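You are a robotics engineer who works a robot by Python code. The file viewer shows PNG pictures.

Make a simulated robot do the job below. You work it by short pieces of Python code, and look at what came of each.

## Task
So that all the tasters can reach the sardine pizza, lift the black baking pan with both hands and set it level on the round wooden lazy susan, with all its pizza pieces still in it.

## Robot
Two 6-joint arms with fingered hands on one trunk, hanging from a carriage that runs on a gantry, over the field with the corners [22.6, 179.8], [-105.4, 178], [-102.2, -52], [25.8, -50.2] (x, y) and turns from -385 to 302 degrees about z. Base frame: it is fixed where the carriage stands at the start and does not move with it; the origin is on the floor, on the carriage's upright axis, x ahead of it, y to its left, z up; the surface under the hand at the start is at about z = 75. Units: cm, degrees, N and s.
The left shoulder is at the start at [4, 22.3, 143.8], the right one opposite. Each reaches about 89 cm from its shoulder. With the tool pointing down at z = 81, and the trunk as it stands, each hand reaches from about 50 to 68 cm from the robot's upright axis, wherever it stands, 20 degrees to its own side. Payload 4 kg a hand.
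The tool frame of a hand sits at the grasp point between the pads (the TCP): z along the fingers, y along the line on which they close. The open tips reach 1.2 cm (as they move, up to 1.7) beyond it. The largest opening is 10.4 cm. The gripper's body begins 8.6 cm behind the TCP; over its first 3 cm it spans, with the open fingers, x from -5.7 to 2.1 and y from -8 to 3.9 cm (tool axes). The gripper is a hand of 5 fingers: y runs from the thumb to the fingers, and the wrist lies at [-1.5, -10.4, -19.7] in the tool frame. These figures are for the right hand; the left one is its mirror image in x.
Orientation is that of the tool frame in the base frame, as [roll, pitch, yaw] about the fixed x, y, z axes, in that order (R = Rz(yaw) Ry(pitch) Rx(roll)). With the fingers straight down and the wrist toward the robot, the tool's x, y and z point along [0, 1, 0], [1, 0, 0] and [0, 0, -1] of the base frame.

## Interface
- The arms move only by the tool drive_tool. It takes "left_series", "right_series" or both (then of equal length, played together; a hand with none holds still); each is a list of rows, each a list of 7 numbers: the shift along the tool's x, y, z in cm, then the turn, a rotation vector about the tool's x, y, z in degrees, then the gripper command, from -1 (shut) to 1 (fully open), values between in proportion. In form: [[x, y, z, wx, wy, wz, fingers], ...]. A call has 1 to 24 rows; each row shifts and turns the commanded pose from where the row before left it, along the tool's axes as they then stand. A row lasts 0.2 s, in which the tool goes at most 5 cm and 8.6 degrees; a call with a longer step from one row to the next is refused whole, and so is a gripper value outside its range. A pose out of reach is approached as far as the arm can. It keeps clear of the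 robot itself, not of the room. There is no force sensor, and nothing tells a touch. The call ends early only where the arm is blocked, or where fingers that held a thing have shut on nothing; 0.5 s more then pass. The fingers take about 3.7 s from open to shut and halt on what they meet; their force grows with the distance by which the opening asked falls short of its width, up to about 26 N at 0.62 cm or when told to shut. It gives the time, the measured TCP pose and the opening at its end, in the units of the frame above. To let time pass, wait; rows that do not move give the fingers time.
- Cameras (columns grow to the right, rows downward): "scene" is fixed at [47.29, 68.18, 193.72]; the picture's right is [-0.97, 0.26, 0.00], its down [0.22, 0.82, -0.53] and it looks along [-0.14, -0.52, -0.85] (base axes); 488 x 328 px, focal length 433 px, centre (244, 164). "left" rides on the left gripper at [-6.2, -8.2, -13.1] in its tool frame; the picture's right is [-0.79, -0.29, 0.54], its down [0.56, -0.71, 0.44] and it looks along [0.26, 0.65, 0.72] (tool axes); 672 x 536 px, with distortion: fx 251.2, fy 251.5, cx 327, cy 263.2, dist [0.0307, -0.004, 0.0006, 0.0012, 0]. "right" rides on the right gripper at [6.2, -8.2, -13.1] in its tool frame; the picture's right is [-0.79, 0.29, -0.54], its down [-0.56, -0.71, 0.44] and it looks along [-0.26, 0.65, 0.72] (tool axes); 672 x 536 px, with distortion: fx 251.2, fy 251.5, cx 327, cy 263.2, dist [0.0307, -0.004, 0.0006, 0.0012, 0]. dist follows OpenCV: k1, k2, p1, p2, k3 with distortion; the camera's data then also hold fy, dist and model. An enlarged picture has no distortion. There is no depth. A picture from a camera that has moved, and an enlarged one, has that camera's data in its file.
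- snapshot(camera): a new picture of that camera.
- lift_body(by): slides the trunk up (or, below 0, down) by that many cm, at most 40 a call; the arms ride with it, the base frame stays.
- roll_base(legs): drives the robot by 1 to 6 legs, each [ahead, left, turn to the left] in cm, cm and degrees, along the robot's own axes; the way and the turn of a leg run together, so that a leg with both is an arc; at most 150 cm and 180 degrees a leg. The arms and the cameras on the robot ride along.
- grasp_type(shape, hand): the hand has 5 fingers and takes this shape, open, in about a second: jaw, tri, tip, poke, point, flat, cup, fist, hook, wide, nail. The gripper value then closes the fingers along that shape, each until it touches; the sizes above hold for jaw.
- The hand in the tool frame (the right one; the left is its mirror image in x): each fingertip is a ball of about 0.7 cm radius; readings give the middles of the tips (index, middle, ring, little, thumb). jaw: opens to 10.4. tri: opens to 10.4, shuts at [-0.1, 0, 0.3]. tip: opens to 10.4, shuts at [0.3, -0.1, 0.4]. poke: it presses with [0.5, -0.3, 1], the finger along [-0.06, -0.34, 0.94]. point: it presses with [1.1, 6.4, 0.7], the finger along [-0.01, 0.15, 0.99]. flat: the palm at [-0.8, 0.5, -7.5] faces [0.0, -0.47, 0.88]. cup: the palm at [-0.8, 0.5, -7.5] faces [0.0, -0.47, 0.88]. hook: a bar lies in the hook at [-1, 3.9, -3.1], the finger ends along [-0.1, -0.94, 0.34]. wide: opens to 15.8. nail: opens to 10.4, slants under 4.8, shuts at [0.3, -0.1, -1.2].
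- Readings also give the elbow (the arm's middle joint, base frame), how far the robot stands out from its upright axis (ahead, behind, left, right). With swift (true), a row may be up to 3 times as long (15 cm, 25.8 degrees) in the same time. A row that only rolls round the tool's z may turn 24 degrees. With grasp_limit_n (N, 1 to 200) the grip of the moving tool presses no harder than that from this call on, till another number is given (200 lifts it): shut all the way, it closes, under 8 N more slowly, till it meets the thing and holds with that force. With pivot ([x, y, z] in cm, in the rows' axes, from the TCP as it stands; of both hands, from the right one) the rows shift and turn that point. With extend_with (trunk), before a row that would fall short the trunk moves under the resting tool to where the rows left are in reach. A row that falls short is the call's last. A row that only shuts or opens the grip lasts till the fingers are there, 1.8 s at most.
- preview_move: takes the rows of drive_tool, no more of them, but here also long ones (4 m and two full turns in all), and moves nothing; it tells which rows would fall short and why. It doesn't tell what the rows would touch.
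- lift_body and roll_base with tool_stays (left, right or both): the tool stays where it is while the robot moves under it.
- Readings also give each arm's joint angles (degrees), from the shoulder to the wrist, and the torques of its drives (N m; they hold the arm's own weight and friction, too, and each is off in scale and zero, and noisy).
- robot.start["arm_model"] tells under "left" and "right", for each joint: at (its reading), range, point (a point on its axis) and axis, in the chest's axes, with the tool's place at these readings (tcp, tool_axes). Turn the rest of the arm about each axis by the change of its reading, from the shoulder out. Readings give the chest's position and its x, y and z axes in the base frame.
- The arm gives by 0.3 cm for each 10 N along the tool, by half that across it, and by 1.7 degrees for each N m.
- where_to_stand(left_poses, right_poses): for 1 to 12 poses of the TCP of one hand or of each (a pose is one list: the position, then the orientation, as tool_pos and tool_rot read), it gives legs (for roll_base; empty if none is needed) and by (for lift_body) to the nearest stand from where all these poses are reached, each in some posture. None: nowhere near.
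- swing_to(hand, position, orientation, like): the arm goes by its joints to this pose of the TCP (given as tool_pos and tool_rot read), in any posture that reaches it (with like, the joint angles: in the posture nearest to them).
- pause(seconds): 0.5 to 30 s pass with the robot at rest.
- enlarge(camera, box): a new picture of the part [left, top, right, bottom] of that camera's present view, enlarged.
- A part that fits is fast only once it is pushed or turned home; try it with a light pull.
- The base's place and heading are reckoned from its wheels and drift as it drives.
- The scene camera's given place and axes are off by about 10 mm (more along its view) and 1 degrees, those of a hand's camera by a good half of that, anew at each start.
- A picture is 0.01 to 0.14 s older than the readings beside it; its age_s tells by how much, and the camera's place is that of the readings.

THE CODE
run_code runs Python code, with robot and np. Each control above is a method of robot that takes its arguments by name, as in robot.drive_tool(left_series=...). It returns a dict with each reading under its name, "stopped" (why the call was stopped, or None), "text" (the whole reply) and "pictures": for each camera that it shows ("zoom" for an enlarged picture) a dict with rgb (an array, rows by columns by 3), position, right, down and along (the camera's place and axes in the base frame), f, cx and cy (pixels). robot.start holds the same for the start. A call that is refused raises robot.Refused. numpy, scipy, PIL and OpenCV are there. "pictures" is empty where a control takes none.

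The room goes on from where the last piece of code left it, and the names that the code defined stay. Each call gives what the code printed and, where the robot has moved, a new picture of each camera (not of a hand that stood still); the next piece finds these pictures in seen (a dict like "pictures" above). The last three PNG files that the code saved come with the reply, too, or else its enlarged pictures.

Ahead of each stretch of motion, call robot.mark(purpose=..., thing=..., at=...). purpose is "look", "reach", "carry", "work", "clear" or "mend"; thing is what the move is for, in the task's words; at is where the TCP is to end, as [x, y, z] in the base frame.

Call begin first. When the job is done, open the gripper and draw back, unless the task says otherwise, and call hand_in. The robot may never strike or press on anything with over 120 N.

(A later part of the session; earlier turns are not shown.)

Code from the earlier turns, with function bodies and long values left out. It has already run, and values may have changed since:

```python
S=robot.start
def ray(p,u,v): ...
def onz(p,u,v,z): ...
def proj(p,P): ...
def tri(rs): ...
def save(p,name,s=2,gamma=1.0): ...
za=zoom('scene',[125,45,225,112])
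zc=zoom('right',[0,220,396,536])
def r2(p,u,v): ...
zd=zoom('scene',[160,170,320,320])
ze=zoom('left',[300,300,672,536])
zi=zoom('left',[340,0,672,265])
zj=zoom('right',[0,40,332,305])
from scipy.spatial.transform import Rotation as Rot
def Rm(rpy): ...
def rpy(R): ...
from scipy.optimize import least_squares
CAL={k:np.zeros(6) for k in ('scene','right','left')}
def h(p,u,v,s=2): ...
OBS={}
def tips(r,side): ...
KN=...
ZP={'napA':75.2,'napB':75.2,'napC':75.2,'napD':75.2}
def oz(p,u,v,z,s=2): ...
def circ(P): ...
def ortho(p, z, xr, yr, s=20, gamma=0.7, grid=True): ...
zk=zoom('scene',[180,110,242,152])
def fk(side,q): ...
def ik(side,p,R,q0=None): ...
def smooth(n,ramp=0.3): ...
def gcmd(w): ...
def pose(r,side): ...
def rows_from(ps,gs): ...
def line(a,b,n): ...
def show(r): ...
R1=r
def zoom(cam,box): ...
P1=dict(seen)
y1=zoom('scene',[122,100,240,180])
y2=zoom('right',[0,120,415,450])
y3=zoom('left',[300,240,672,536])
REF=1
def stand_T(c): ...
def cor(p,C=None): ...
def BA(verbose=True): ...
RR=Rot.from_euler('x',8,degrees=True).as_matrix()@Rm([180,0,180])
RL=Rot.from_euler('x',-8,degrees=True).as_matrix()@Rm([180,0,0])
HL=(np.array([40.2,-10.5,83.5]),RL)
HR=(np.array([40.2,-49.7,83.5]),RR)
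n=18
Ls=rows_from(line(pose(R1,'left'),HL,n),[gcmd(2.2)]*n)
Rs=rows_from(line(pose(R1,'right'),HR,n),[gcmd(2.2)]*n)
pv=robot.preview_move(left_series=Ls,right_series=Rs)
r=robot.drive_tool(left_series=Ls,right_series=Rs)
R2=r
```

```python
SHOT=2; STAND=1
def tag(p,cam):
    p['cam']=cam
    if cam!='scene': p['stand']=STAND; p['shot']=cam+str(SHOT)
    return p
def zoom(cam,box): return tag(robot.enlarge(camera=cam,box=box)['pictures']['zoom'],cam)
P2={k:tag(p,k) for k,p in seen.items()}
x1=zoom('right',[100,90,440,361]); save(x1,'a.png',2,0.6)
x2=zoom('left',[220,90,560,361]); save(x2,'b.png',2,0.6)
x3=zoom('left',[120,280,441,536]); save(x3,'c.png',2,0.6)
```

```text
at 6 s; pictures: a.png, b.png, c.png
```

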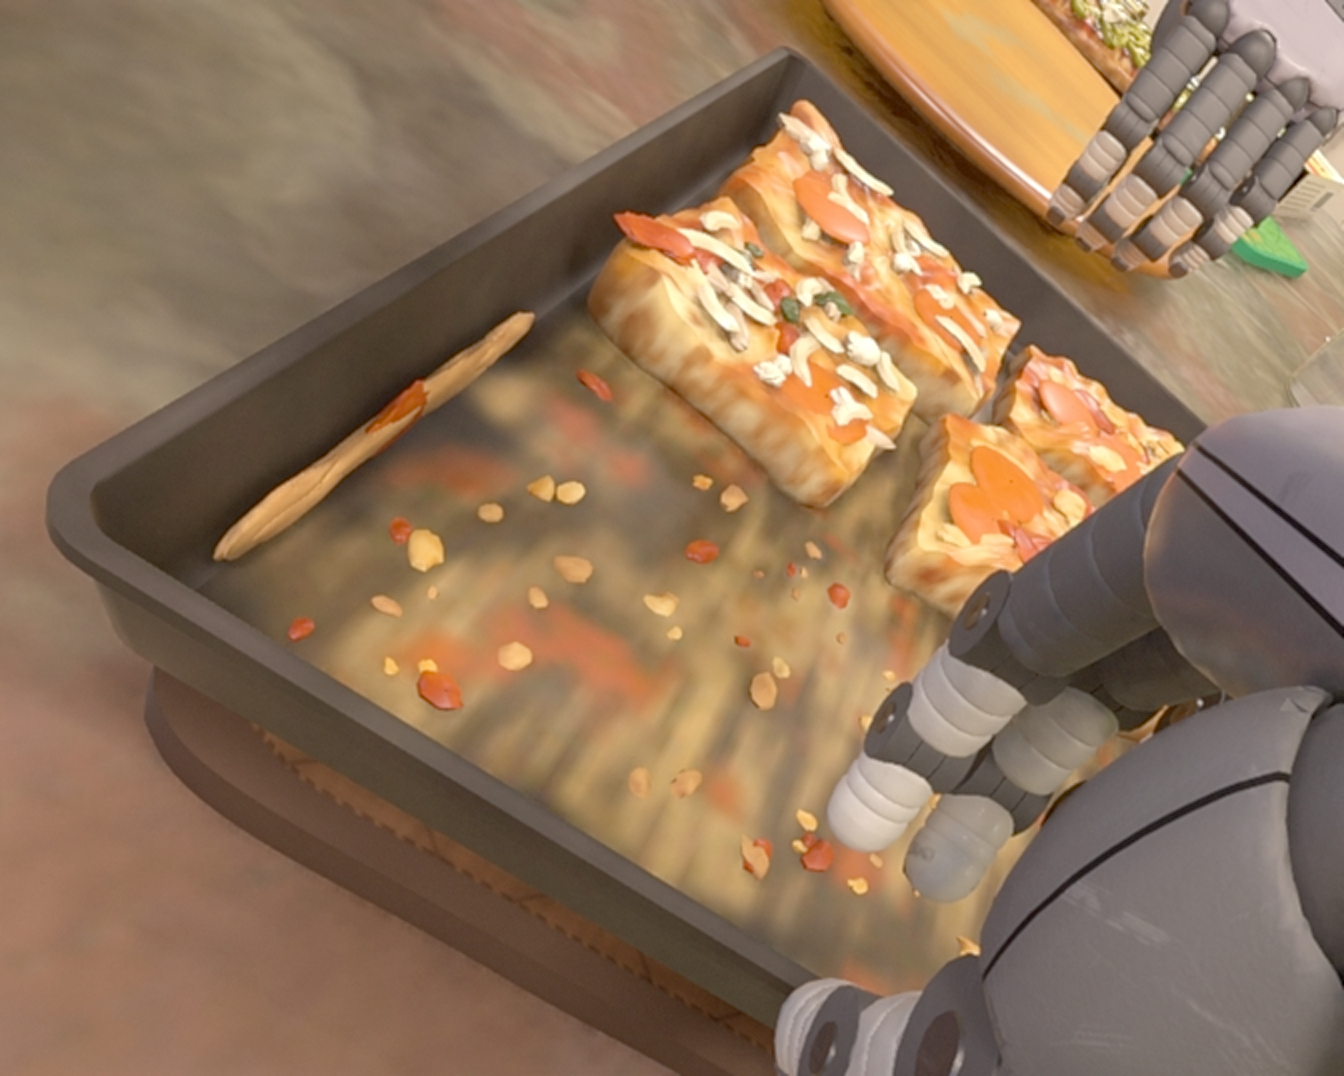

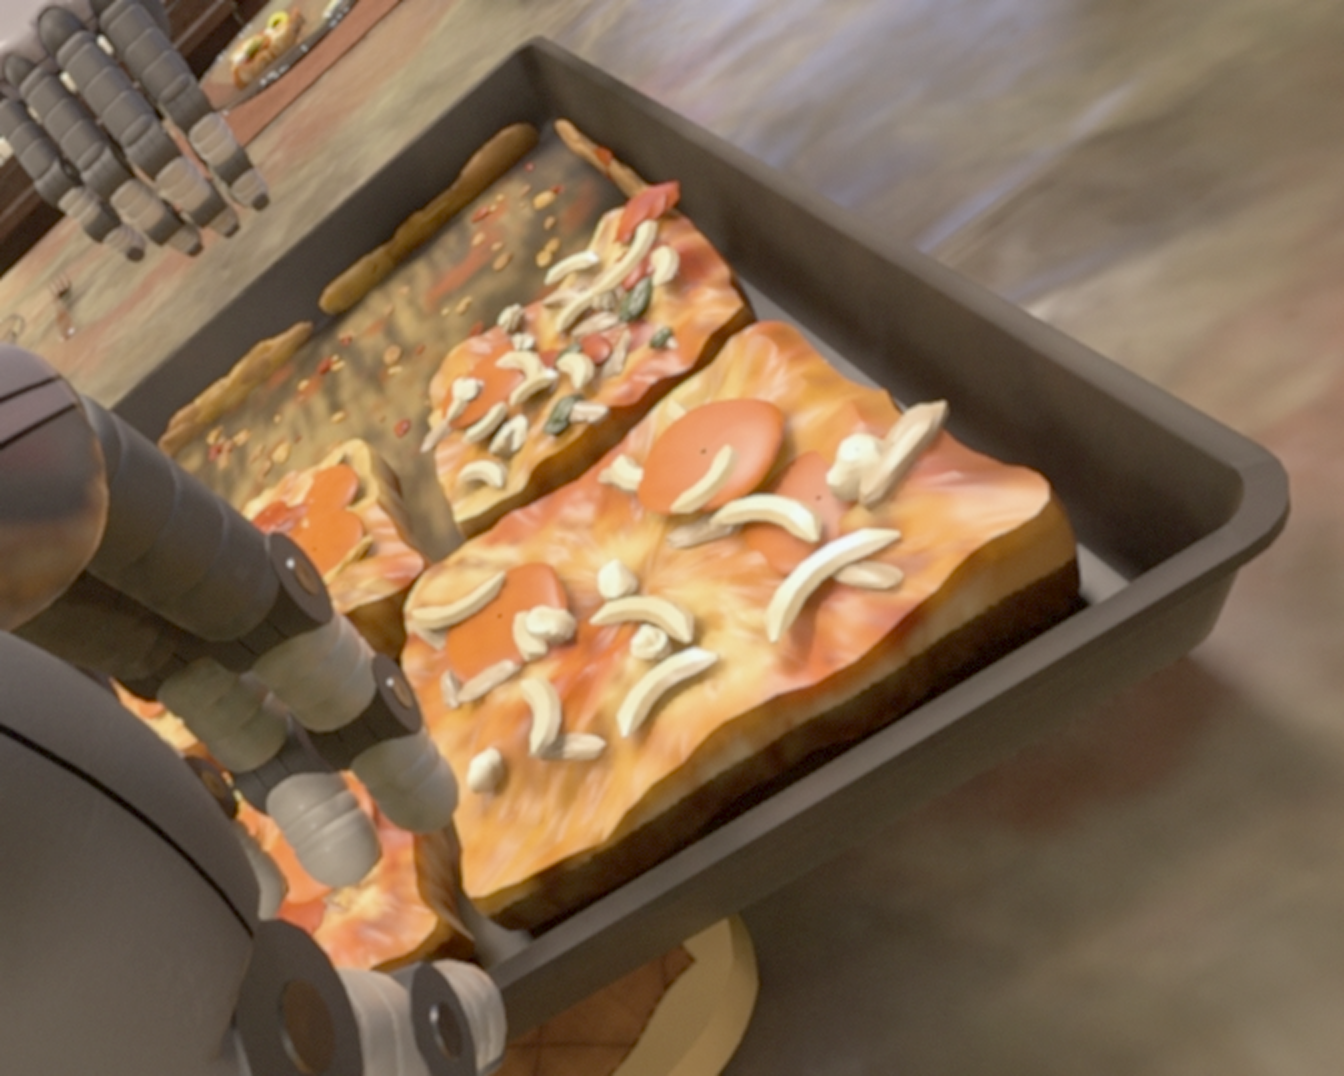

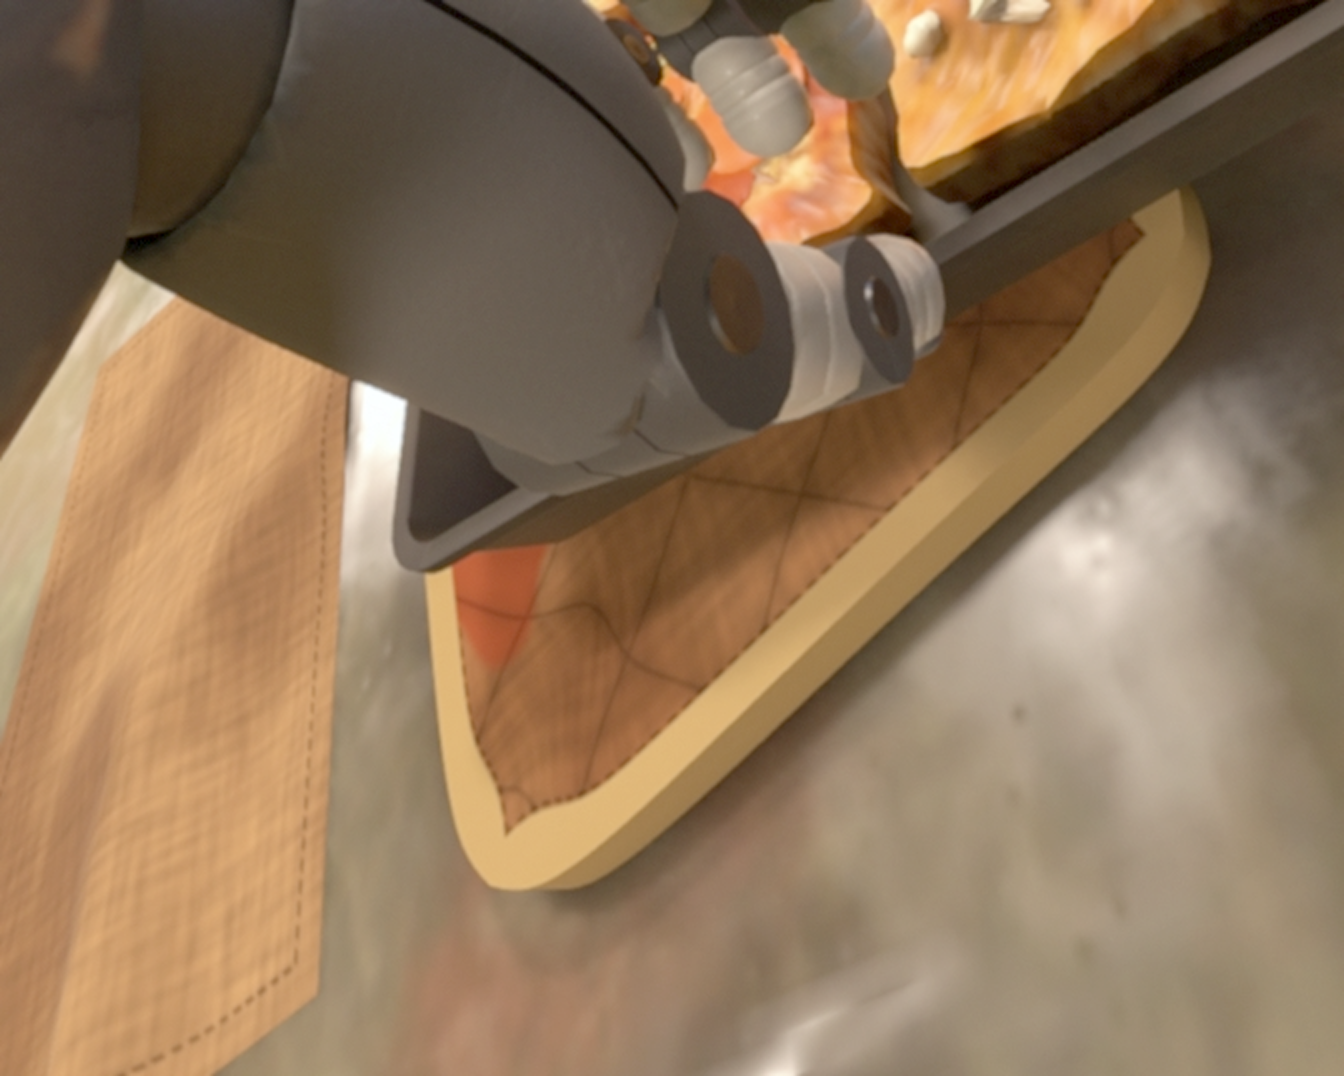

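```python
zk['cam']='scene'
OBS['holder10'].append(h(x3,505,836)); OBS['napB'].append(h(x3,317,995))
OBS['holder11']=[h(x3,1146,234),h(x2,695,960),h(y1,647,410)]
OBS['tomc']=[h(x2,703,451),h(zk,492,153)]
OBS['tomd']=[h(x2,819,497),h(zk,576,259)]
OBS['tome']=[h(x2,499,615),h(zk,221,224)]
OBS['ball']=[h(x2,484,769),h(zk,174,388),h(x1,994,322)]
OBS['crumb1']+=[h(x1,838,595),h(x2,402,428)]
OBS['crumb4']+=[h(x1,763,690),h(x2,392,354)]
OBS['crumb2']+=[h(x1,792,570)]
OBS['crumb7']=[h(x1,301,629),h(za,756,230),h(x2,530,167)]
OBS['crumb8']=[h(x1,425,550),h(za,762,298),h(x2,544,199)]
OBS['crumb9']=[h(x1,702,551),h(za,658,429)]
OBS['crumb10']=[h(x1,857,885),h(za,422,336)]
KN+=[(tips(R2,'left')[0],h(x2,422,795),1),(tips(R2,'left')[1],h(x2,340,847),1),(tips(R2,'right')[0],h(x1,866,812),1),(tips(R2,'right')[1],h(x1,944,862),1)]
PT=BA()
for P,(p,u,v),*_ in KN: print('kn',proj(cor(p),P)[0]-[u,v])
for z in (79.5,80,80.5):
    print(z,'left wall outer: scene',oz(y1,600,384,z),'L',oz(y3,772,1072,z),'R',oz(zc,0,234,z),'L2 outer',oz(x2,700,870,z),oz(x2,1150,603,z),'inner',oz(x2,700,838,z),oz(x2,1130,582,z))
    print('   right wall outer: R1',oz(y2,2,993,z),'R',oz(zc,947,1070,z),'sc',oz(za,450,160,z),'R2 inner',oz(x1,820,975,z),oz(x1,300,657,z),'outer',oz(x1,780,985,z))
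    print('   near wall outer',oz(x1,400,267,z),oz(x2,920,252,z),' far',oz(y3,750,469,z),oz(y2,0,365,z))
print('pizza corner',tri([ray(cor(x2),470/2,897/2),ray(cor(zk),135/2,505/2)]))
print('bottom outer edge',oz(y1,460,437,76.5),oz(x2,680,940,76.5),oz(x1,600,925,76.5))
```

```text
cost 17.679927262519627 110
scene [ 0.09  1.17 -0.32 -0.28  0.51 -0.58] [0.18 0.17 0.14 0.42 0.45 0.31]
right [-0.57  0.05 -0.64  0.28 -0.48  0.25] [0.19 0.21 0.14 0.13 0.13 0.15]
left [ 0.   -0.01 -0.14  0.2  -0.05  0.84] [0.15 0.18 0.13 0.11 0.1  0.11]
right0 [-0.01  0.02  0.03  0.   -0.02  0.  ] [0.09 0.09 0.09 0.06 0.06 0.06]
st0 [ 0.07  0.16 -0.12] [0.1  0.15 0.12]
right1 [-0.05 -0.01 -0.03 -0.    0.02 -0.01] [0.1  0.09 0.09 0.06 0.06 0.06]
st1 [-0. -0.  0.] [0. 0. 0.]
left1 [-0.01 -0.05  0.   -0.02 -0.01 -0.01] [0.09 0.09 0.09 0.06 0.06 0.05]
left0 [ 0.02  0.02 -0.01  0.01 -0.01 -0.01] [0.09 0.09 0.09 0.06 0.06 0.06]
right2 [ 0.03 -0.01 -0.03  0.01 -0.01  0.01] [0.1  0.1  0.1  0.06 0.06 0.06]
left2 [-0.02  0.03  0.    0.02  0.02  0.02] [0.09 0.1  0.09 0.06 0.06 0.06]
crumb0 [ 46.59 -35.85  76.93] [0.07 0.12 0.2 ] [0.3, 0.3]
crumb1 [ 39.3  -35.36  76.85] [0.07 0.08 0.12] [0.2, 0.2, 0.3, 0.2]
crumb2 [ 37.65 -35.78  76.89] [0.07 0.08 0.13] [0.2, 0.2, 0.1]
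crumb4 [ 38.45 -40.68  76.98] [0.07 0.08 0.12] [0.2, 0.1, 0.2, 0.2]
crumb5 [ 50.51 -43.42  76.84] [0.08 0.09 0.18] [0.1, 0.1, 0.0]
tom6 [ 44.85 -17.71  79.01] [0.06 0.07 0.14] [0.9, 0.4, 0.4, 0.3]
tom7 [ 42.59 -27.65  79.41] [0.07 0.09 0.17] [1.2, 0.7]
holder9 [ 58.92 -23.41  76.49] [0.08 0.09 0.18] [0.2, 0.6, 0.4]
holder10 [54.65 -6.93 76.5 ] [0.07 0.08 0.13] [0.4, 1.0, 0.2, 0.4, 0.1]
napA [78.03 -3.38 75.23] [0.11 0.11 0.16] [1.1, 0.5, 0.4, 0.6, 0.1]
napB [61.89 -6.2  75.14] [0.09 0.08 0.14] [1.1, 0.1, 0.7, 1.0, 0.9, 0.1]
napC [ 66.31 -33.84  75.03] [0.11 0.1  0.21] [0.3, 0.1, 0.3, 0.1]
napD [ 82.99 -31.06  75.1 ] [0.16 0.12 0.22] [0.2, 0.2, 0.2, 0.2]
ch1 [78.24  6.03 77.41] [0.13 0.12 0.17] [0.4, 0.2, 0.3]
ch2 [81.89  4.81 77.14] [0.13 0.12 0.17] [0.6, 0.1, 1.1]
ch3 [82.01  6.46 76.97] [0.13 0.12 0.17] [0.4, 0.4, 0.3]
cr1 [78.23  8.85 75.76] [0.13 0.12 0.18] [0.1, 0.3, 0.2]
tomb [ 48.31 -16.78  78.73] [0.07 0.07 0.22] [0.0, 0.0]
crumb6 [ 47.99 -46.59  76.79] [0.08 0.1  0.19] [0.2, 0.2]
holder11 [ 38.06 -11.09  76.73] [0.08 0.16 0.27] [0.4, 0.4, 0.1]
tomc [ 32.2  -20.23  79.5 ] [0.07 0.2  0.23] [0.2, 0.1]
tomd [ 31.02 -17.47  78.9 ] [0.09 0.27 0.32] [0.2, 0.2]
tome [ 38.17 -19.97  79.3 ] [0.06 0.15 0.18] [0.1, 0.1]
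ball [ 39.99 -16.24  78.98] [0.06 0.1  0.14] [0.3, 0.3, 0.9]
crumb7 [ 29.52 -46.56  76.93] [0.09 0.09 0.13] [0.1, 0.3, 0.1]
crumb8 [ 30.07 -43.07  76.91] [0.08 0.09 0.12] [0.1, 0.1, 0.3]
crumb9 [ 35.18 -37.57  76.96] [0.08 0.09 0.13] [0.3, 0.2]
crumb10 [ 42.76 -44.32  76.89] [0.08 0.09 0.13] [0.1, 0.1]
kn [ 2.22 -1.64]
kn [-2.58 -0.24]
kn [-2.02 -2.33]
kn [2.53 0.31]
kn [0.79 2.16]
kn [2.71 1.95]
kn [ 0.96 -1.9 ]
kn [ 0.05 -0.75]
79.5 left wall outer: scene [ 39.81 -10.86  79.5 ] L [ 45.97 -10.47  79.5 ] R [ 49.71 -10.38  79.5 ] L2 outer [ 36.71 -10.93  79.5 ] [ 28.87 -10.91  79.5 ] inner [ 36.45 -11.47  79.5 ] [ 28.81 -11.4   79.5 ]
   right wall outer: R1 [ 40.27 -49.62  79.5 ] R [ 39.48 -50.06  79.5 ] sc [ 40.29 -50.36  79.5 ] R2 inner [ 41.36 -48.76  79.5 ] [ 30.44 -48.78  79.5 ] outer [ 40.62 -49.41  79.5 ]
   near wall outer [ 25.86 -38.66  79.5 ] [ 26.05 -21.47  79.5 ]  far [ 54.51 -16.44  79.5 ] [ 54.45 -35.51  79.5 ]
80 left wall outer: scene [ 39.84 -10.51  80.  ] L [ 46.06 -10.56  80.  ] R [ 49.64 -10.61  80.  ] L2 outer [ 36.63 -10.6   80.  ] [ 29.04 -10.58  80.  ] inner [ 36.38 -11.13  80.  ] [ 28.98 -11.06  80.  ]
   right wall outer: R1 [ 40.32 -49.73  80.  ] R [ 39.55 -49.78  80.  ] sc [ 40.32 -49.84  80.  ] R2 inner [ 41.13 -49.09  80.  ] [ 30.55 -49.11  80.  ] outer [ 40.42 -49.71  80.  ]
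   near wall outer [ 26.11 -39.3   80.  ] [ 26.32 -20.79  80.  ]  far [ 54.44 -16.42  80.  ] [ 54.32 -35.8   80.  ]
80.5 left wall outer: scene [ 39.88 -10.16  80.5 ] L [ 46.16 -10.65  80.5 ] R [ 49.56 -10.84  80.5 ] L2 outer [ 36.54 -10.27  80.5 ] [ 29.22 -10.25  80.5 ] inner [ 36.3  -10.78  80.5 ] [ 29.16 -10.72  80.5 ]
   right wall outer: R1 [ 40.38 -49.84  80.5 ] R [ 39.61 -49.5   80.5 ] sc [ 40.35 -49.32  80.5 ] R2 inner [ 40.9  -49.42  80.5 ] [ 30.66 -49.43  80.5 ] outer [ 40.21 -50.02  80.5 ]
   near wall outer [ 26.36 -39.93  80.5 ] [ 26.6  -20.11  80.5 ]  far [ 54.38 -16.39  80.5 ] [ 54.19 -36.09  80.5 ]
pizza corner (array([ 41.36, -13.73,  78.66]), [np.float64(0.008274656131770721), np.float64(0.008274656131765144)])
bottom outer edge [ 45.49 -11.84  76.5 ] [ 38.23 -11.75  76.5 ] [ 37.61 -48.54  76.5 ]
at 6 s; pictures: none, as the robot has not moved
```

```python
GL=(np.array([40.0,-11.25,78.9]),RL); GR=(np.array([40.0,-48.95,78.9]),RR)
n=7
Ls=rows_from(line(HL,GL,n),[gcmd(1.7)]*n); Rs=rows_from(line(HR,GR,n),[gcmd(1.7)]*n)
robot.mark(purpose='reach',thing='black baking pan',at=list(GL[0]))
r=robot.drive_tool(left_series=Ls,right_series=Rs); show(r); R3=r
```

```text
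stopped None
time 8.2
left_tool_pos [40.07, -11.41, 78.76]
left_tool_rot [171.9, -0.1, -0.1]
left_width 1.83
left_shape jaw
left_fingertips [[-0.65, 1.5, 0.46], [0.93, 1.47, 0.44], [2.63, 1.62, 0.03], [4.75, 1.58, -1.26], [0.0, -1.53, 0.38]]
left_joint angles [10.5, 5.7, 0.0, 67.1, 51.3, -83.1, -100.6]
left_joint torques [9.23, -0.01, 0.63, 6.5, 0.31, -0.33, 0.25]
left_elbow [13.03, -4.47, 110.66]
right_tool_pos [40.13, -48.97, 78.87]
right_tool_rot [172.2, 0.1, -179.9]
right_width 1.6
right_shape jaw
right_fingertips [[0.68, 1.69, 0.46], [-0.99, 1.6, 0.38], [-2.68, 1.58, 0.02], [-4.68, 1.56, -1.29], [0.01, -1.72, 0.27]]
right_joint angles [10.0, 6.6, 0.0, 68.0, 51.8, -83.2, -100.1]
right_joint torques [11.36, 3.2, 1.7, 5.72, 0.21, -0.1, 0.01]
right_elbow [13.2, -55.99, 110.65]
left joints allow a turn about the tool's z of [80.0, -100.0]
right joints allow a turn about the tool's z of [100.0, -80.0]
trunk travel left (down, up) [-61.1, 18.9]
robot x, y, heading [-0.17, -29.81, 0.1]
stands out [46.4, 9.4, 36.8, 37.5]
chest position [-0.08, -30.14, 143.72]
chest axes [[1.0, 0.0037, 0.0001], [-0.0037, 1.0, 0.0], [-0.0001, 0.0, 1.0]]
at 8 s; pictures: scene, right, left
```

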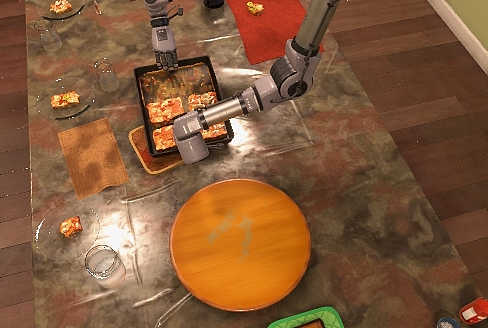

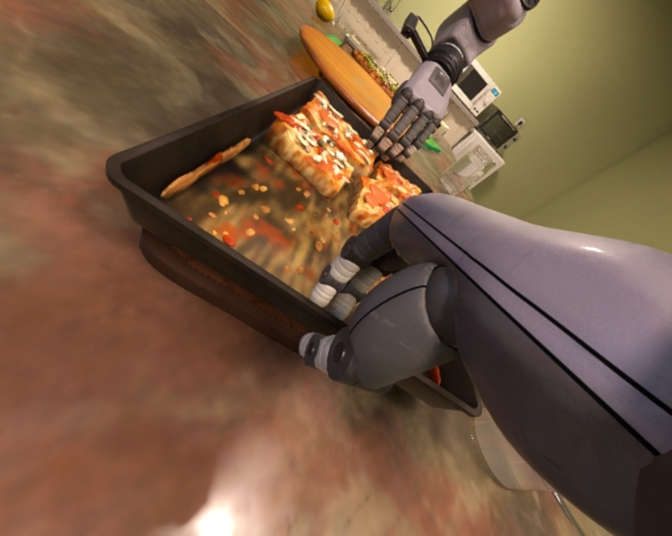

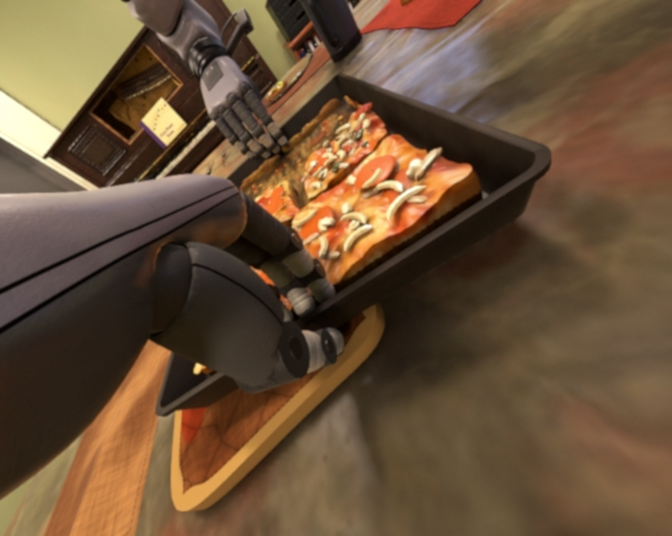

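```python
SHOT=3; P3={k:tag(p,k) for k,p in seen.items()}
w1=zoom('right',[280,10,456,150])
robot.mark(purpose='reach',thing='black baking pan',at=list(GL[0]))
Z=[[0,0,0,0,0,0,-1]]*2
r=robot.drive_tool(left_series=Z,right_series=Z); show(r); R4=r
SHOT=4
w2=zoom('right',[240,230,416,370]); save(w2,'a.png',1,0.5)
w3=zoom('left',[240,230,416,370]); save(w3,'b.png',1,0.5)
save(w1,'c.png',2,0.7)
```

```text
stopped None
time 10.2
left_tool_pos [40.06, -11.46, 78.76]
left_tool_rot [171.9, -0.3, -0.5]
left_width 0.01
left_shape jaw
left_fingertips [[-0.52, 0.53, 0.32], [1.04, 0.48, 0.41], [2.67, 0.48, -0.03], [4.37, 0.4, -1.11], [0.04, -0.74, 0.24]]
left_joint angles [10.6, 5.7, 0.0, 67.0, 51.2, -83.3, -101.0]
left_joint torques [10.15, 0.76, 0.43, 6.08, 0.04, -0.21, 0.46]
left_elbow [13.03, -4.47, 110.66]
right_tool_pos [40.13, -48.98, 78.89]
right_tool_rot [172.2, 0.2, -179.7]
right_width 0.02
right_shape jaw
right_fingertips [[0.56, 0.68, 0.39], [-0.99, 0.57, 0.45], [-2.58, 0.6, 0.11], [-4.34, 0.65, -1.16], [0.0, -0.51, 0.31]]
right_joint angles [10.1, 6.6, 0.0, 68.0, 51.9, -83.4, -100.4]
right_joint torques [11.57, 4.37, 1.66, 5.19, -0.03, -0.01, 0.14]
right_elbow [12.91, -56.0, 110.45]
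left joints allow a turn about the tool's z of [80.0, -100.0]
right joints allow a turn about the tool's z of [100.0, -80.0]
trunk travel left (down, up) [-61.1, 18.9]
robot x, y, heading [-0.17, -29.81, 0.1]
stands out [46.4, 9.4, 36.7, 37.5]
chest position [-0.09, -30.14, 143.72]
chest axes [[1.0, 0.0037, 0.0], [-0.0037, 1.0, -0.0001], [0.0, 0.0001, 1.0]]
at 10 s; pictures: scene, right, left, a.png, b.png, c.png
```

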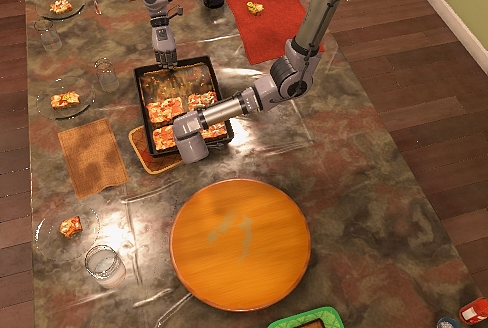

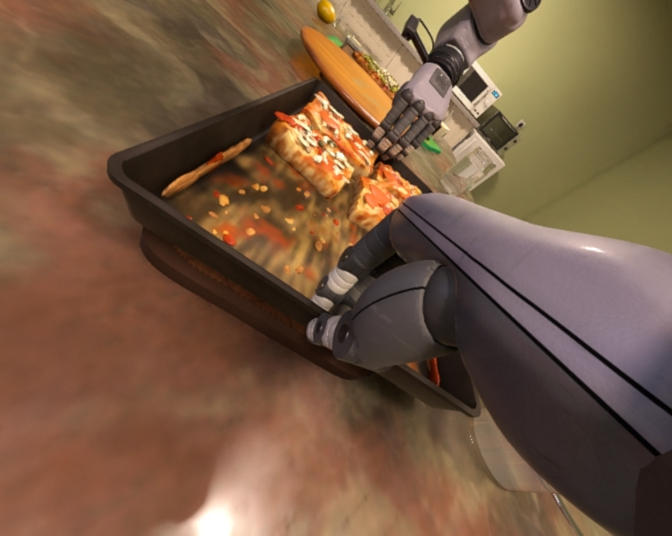

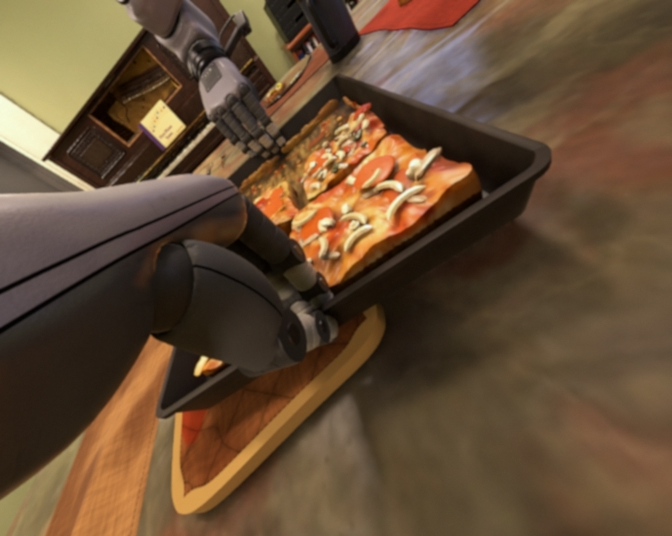

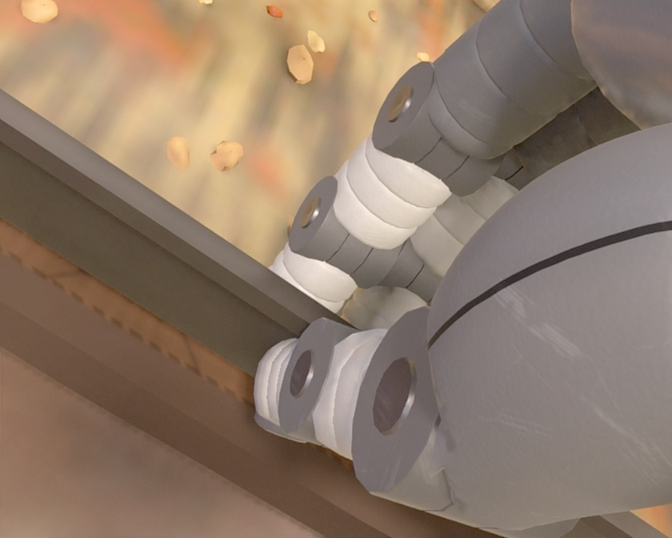

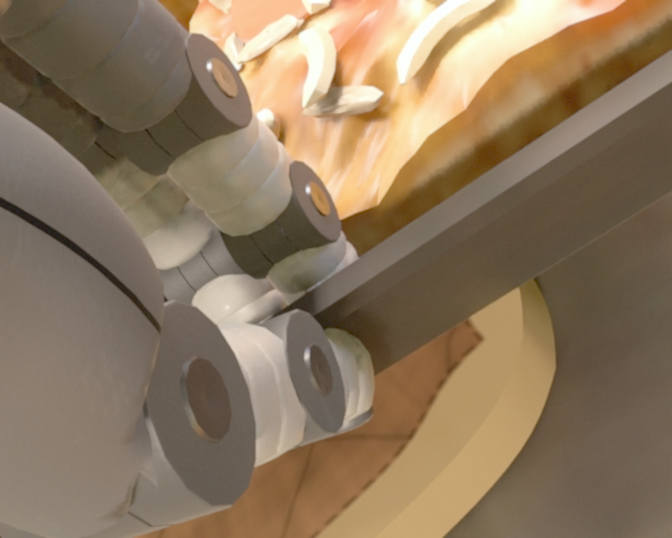

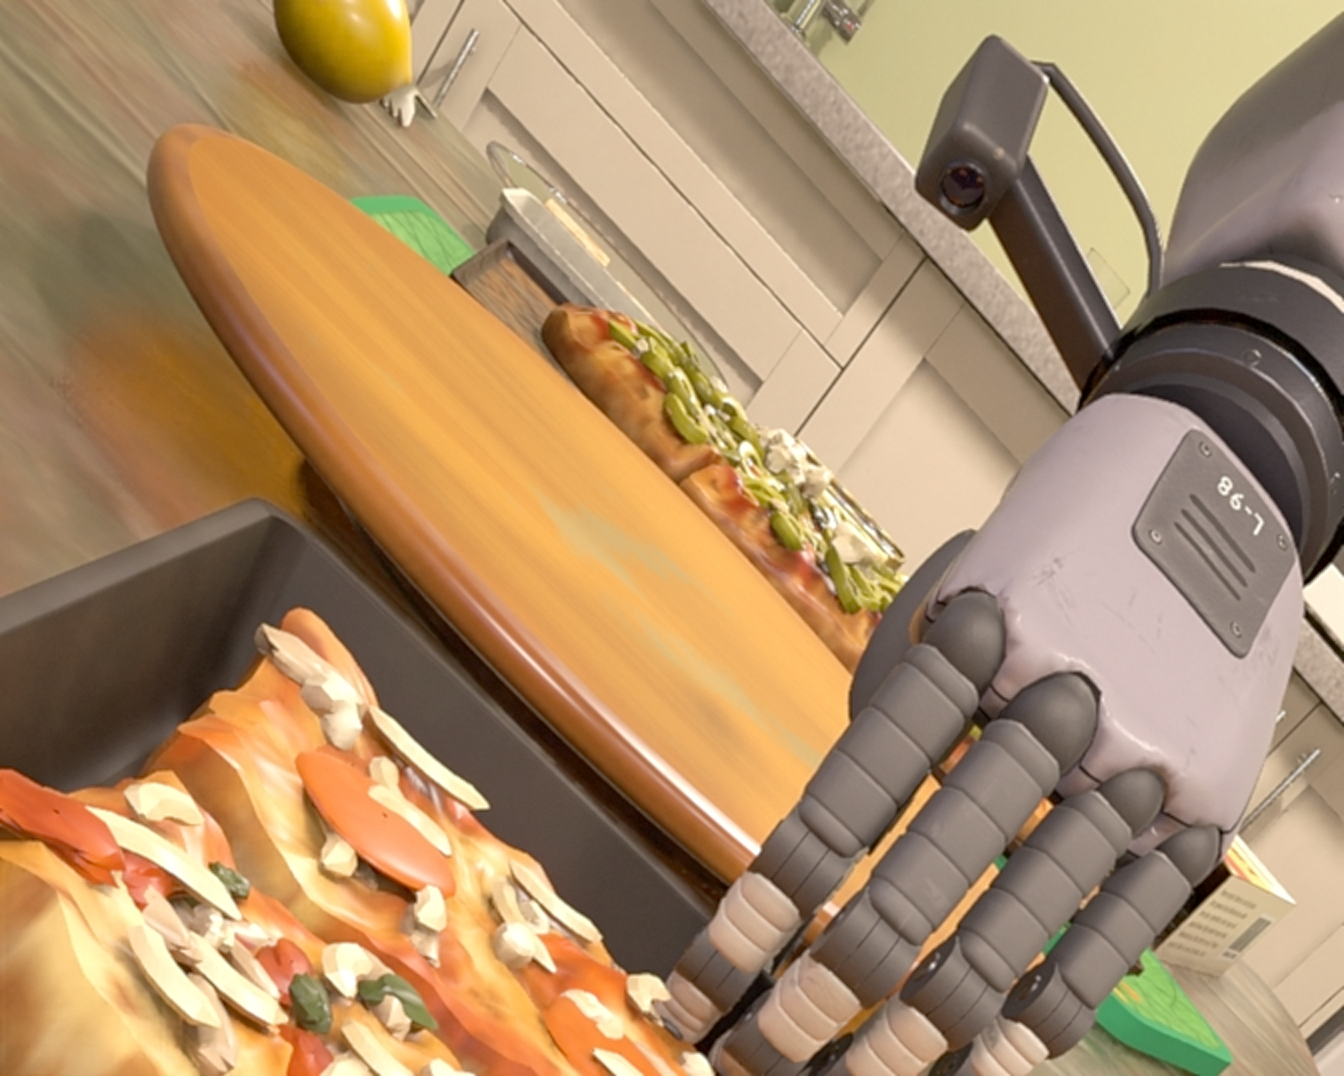

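```python
for z in (78.5,79,79.25,79.5,80):
    c=circ([oz(zd,u,v,z) for u,v in [(192,318),(488,43),(786,318),(492,601)]])
    L=np.array([oz(ze,u,v,z) for u,v in [(720,645),(1340,788),(300,780),(72,1070)]]+[oz(w1,u,v,z) for u,v in [(187,170),(250,300),(500,595),(750,835),(620,428)]])
    print(z,c[:2],np.linalg.norm(L[:,:2]-c[0],axis=1)-c[1])
UL=(GL[0]+[0,0,8],RL); UR=(GR[0]+[0,0,8],RR)
n=12
Ls=rows_from(line(GL,UL,n),[-1]*n); Rs=rows_from(line(GR,UR,n),[-1]*n)
robot.mark(purpose='carry',thing='black baking pan',at=list(UL[0]))
r=robot.drive_tool(left_series=Ls,right_series=Rs); show(r); R5=r
```

```text
78.5 (array([33.66, 22.72]), np.float64(19.263540184008733)) [ 0.1  -0.04  0.13  0.68 -0.12 -0.6  -1.52 -1.21  2.75]
79 (array([33.72, 22.92]), np.float64(19.180103538935793)) [ 0.2   0.12  0.05  0.39  0.57  1.28  1.24  1.4  -1.33]
79.25 (array([33.76, 23.02]), np.float64(19.138385216399335)) [ 0.25  0.2   0.01  0.25  1.1   2.32  2.62  2.72 -3.35]
79.5 (array([33.79, 23.12]), np.float64(19.096666893862828)) [ 0.29  0.29 -0.03  0.11  1.75  3.41  4.01  4.06 -5.34]
80 (array([33.85, 23.32]), np.float64(19.013230248789913)) [ 0.39  0.45 -0.1  -0.17  3.35  5.71  6.79  6.76 -9.19]
stopped None
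time 13.8
left_tool_pos [40.12, -11.18, 86.88]
left_tool_rot [171.8, 0.0, -0.3]
left_width 0.01
left_shape jaw
left_fingertips [[-0.6, 0.47, 0.26], [1.04, 0.48, 0.41], [2.67, 0.48, -0.03], [4.37, 0.31, -1.11], [-0.02, -0.86, 0.24]]
left_joint angles [5.7, 7.3, 0.0, 88.3, 52.5, -93.3, -87.8]
left_joint torques [11.13, 0.29, -0.01, 8.41, 0.75, 0.01, 0.45]
left_elbow [10.4, -3.23, 110.14]
right_tool_pos [40.09, -48.87, 86.87]
right_tool_rot [172.1, 0.1, -179.6]
right_width 0.02
right_shape jaw
right_fingertips [[0.56, 0.68, 0.39], [-0.99, 0.57, 0.45], [-2.58, 0.6, 0.11], [-4.37, 0.54, -1.36], [0.0, -0.51, 0.31]]
right_joint angles [5.4, 8.3, 0.0, 88.8, 53.3, -93.1, -87.3]
right_joint torques [12.21, 3.43, 1.56, 7.34, 0.34, 0.1, 0.1]
right_elbow [10.57, -57.4, 110.12]
left joints allow a turn about the tool's z of [40.0, -90.0]
right joints allow a turn about the tool's z of [90.0, -40.0]
trunk travel left (down, up) [-61.1, 18.9]
robot x, y, heading [-0.16, -29.81, 0.1]
stands out [46.3, 9.4, 36.6, 37.2]
chest position [-0.12, -30.13, 143.72]
chest axes [[1.0, 0.0037, -0.0004], [-0.0037, 1.0, 0.0], [0.0004, 0.0, 1.0]]
at 14 s; pictures: scene, right, left
```

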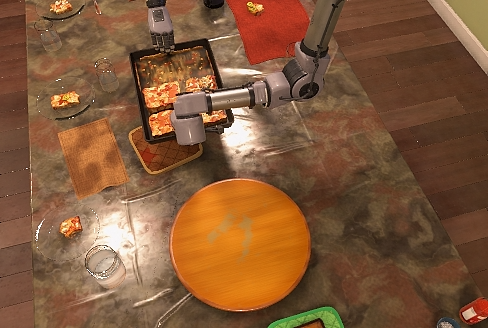

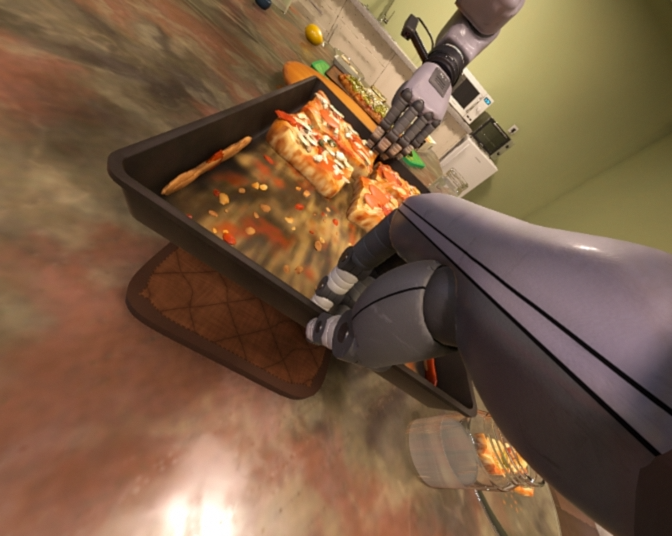

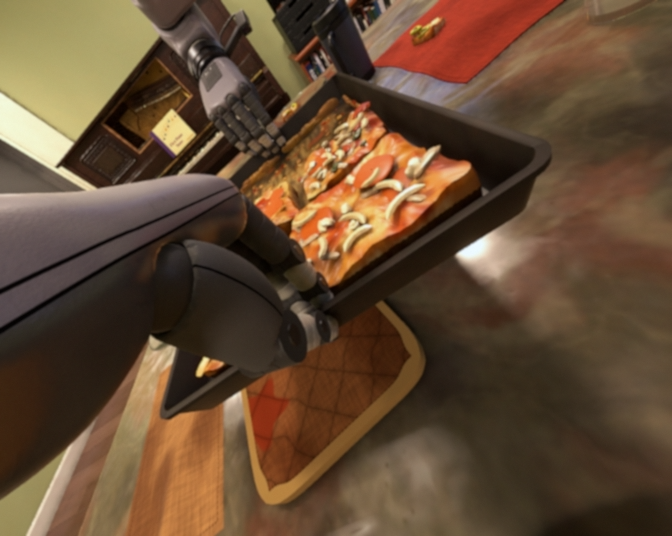

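```python
SHOT=5; P5={k:tag(p,k) for k,p in seen.items()}
robot.mark(purpose='carry',thing='black baking pan',at=[33.5,41.7,86.9])
r=robot.roll_base(legs=[[-6.6,52.9,0]]); show(r); R6=r
```

```text
stopped None
time 17.5
left_tool_pos [33.48, 40.81, 86.88]
left_tool_rot [171.9, -0.1, -0.4]
left_width 0.01
left_shape jaw
left_fingertips [[-0.59, 0.47, 0.24], [1.04, 0.48, 0.41], [2.67, 0.48, -0.03], [4.36, 0.44, -1.31], [0.01, -0.71, 0.26]]
left_joint angles [5.7, 7.4, 0.0, 88.2, 52.6, -93.1, -87.7]
left_joint torques [11.62, 1.47, 0.2, 8.56, 0.39, -0.01, 0.41]
left_elbow [3.85, 49.29, 110.3]
right_tool_pos [33.32, 3.26, 86.83]
right_tool_rot [172.0, 0.1, 180.0]
right_width 0.02
right_shape jaw
right_fingertips [[0.56, 0.68, 0.39], [-0.99, 0.57, 0.45], [-2.58, 0.6, 0.11], [-4.37, 0.54, -1.36], [0.0, -0.51, 0.31]]
right_joint angles [5.3, 8.3, 0.0, 88.8, 53.3, -93.0, -87.3]
right_joint torques [12.26, 5.02, 1.7, 7.46, 0.15, 0.13, 0.15]
right_elbow [3.38, -4.78, 110.36]
trunk travel left (down, up) [-61.1, 18.9]
robot x, y, heading [-6.72, 22.38, 0.0]
stands out [46.3, 9.4, 36.6, 37.2]
chest position [-6.7, 22.62, 143.81]
chest axes [[1.0, -0.0021, -0.0005], [0.0021, 1.0, 0.0], [0.0005, 0.0, 1.0]]
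at 18 s; pictures: scene, right, left
```

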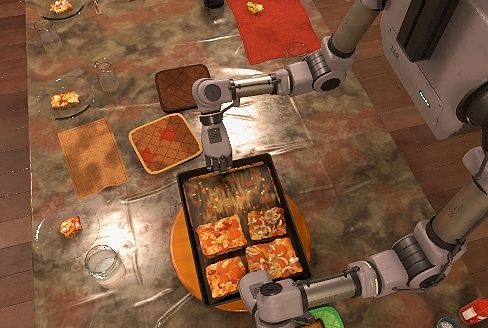

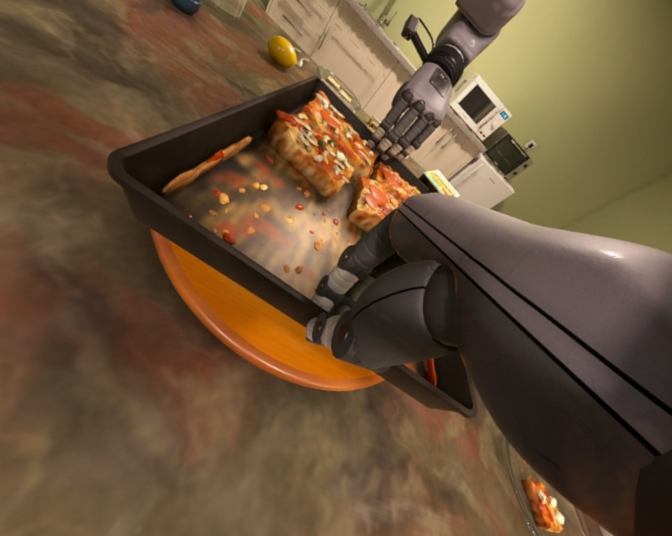

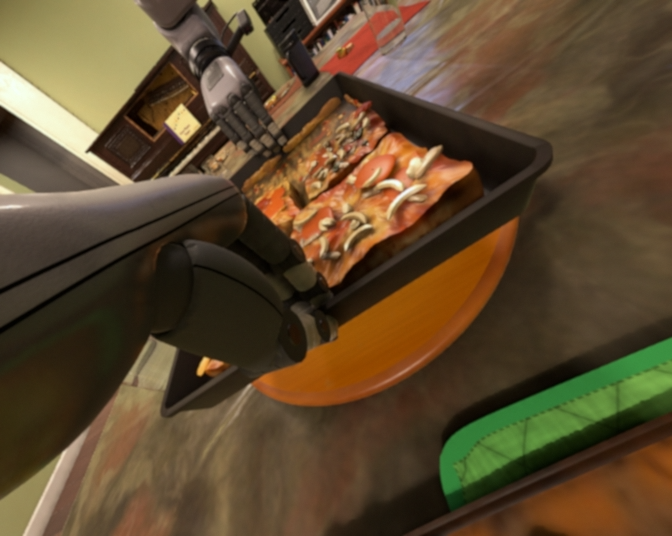

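```python
SHOT=6; STAND=2; P6={k:tag(p,k) for k,p in seen.items()}
v1=zoom('right',[120,190,420,429]); save(v1,'a.png',2,0.6)
v2=zoom('left',[235,190,535,429]); save(v2,'b.png',2,0.6)
v3=zoom('scene',[120,145,370,315]); save(v3,'c.png',2,0.6)
```

```text
at 18 s; pictures: a.png, b.png, c.png
```

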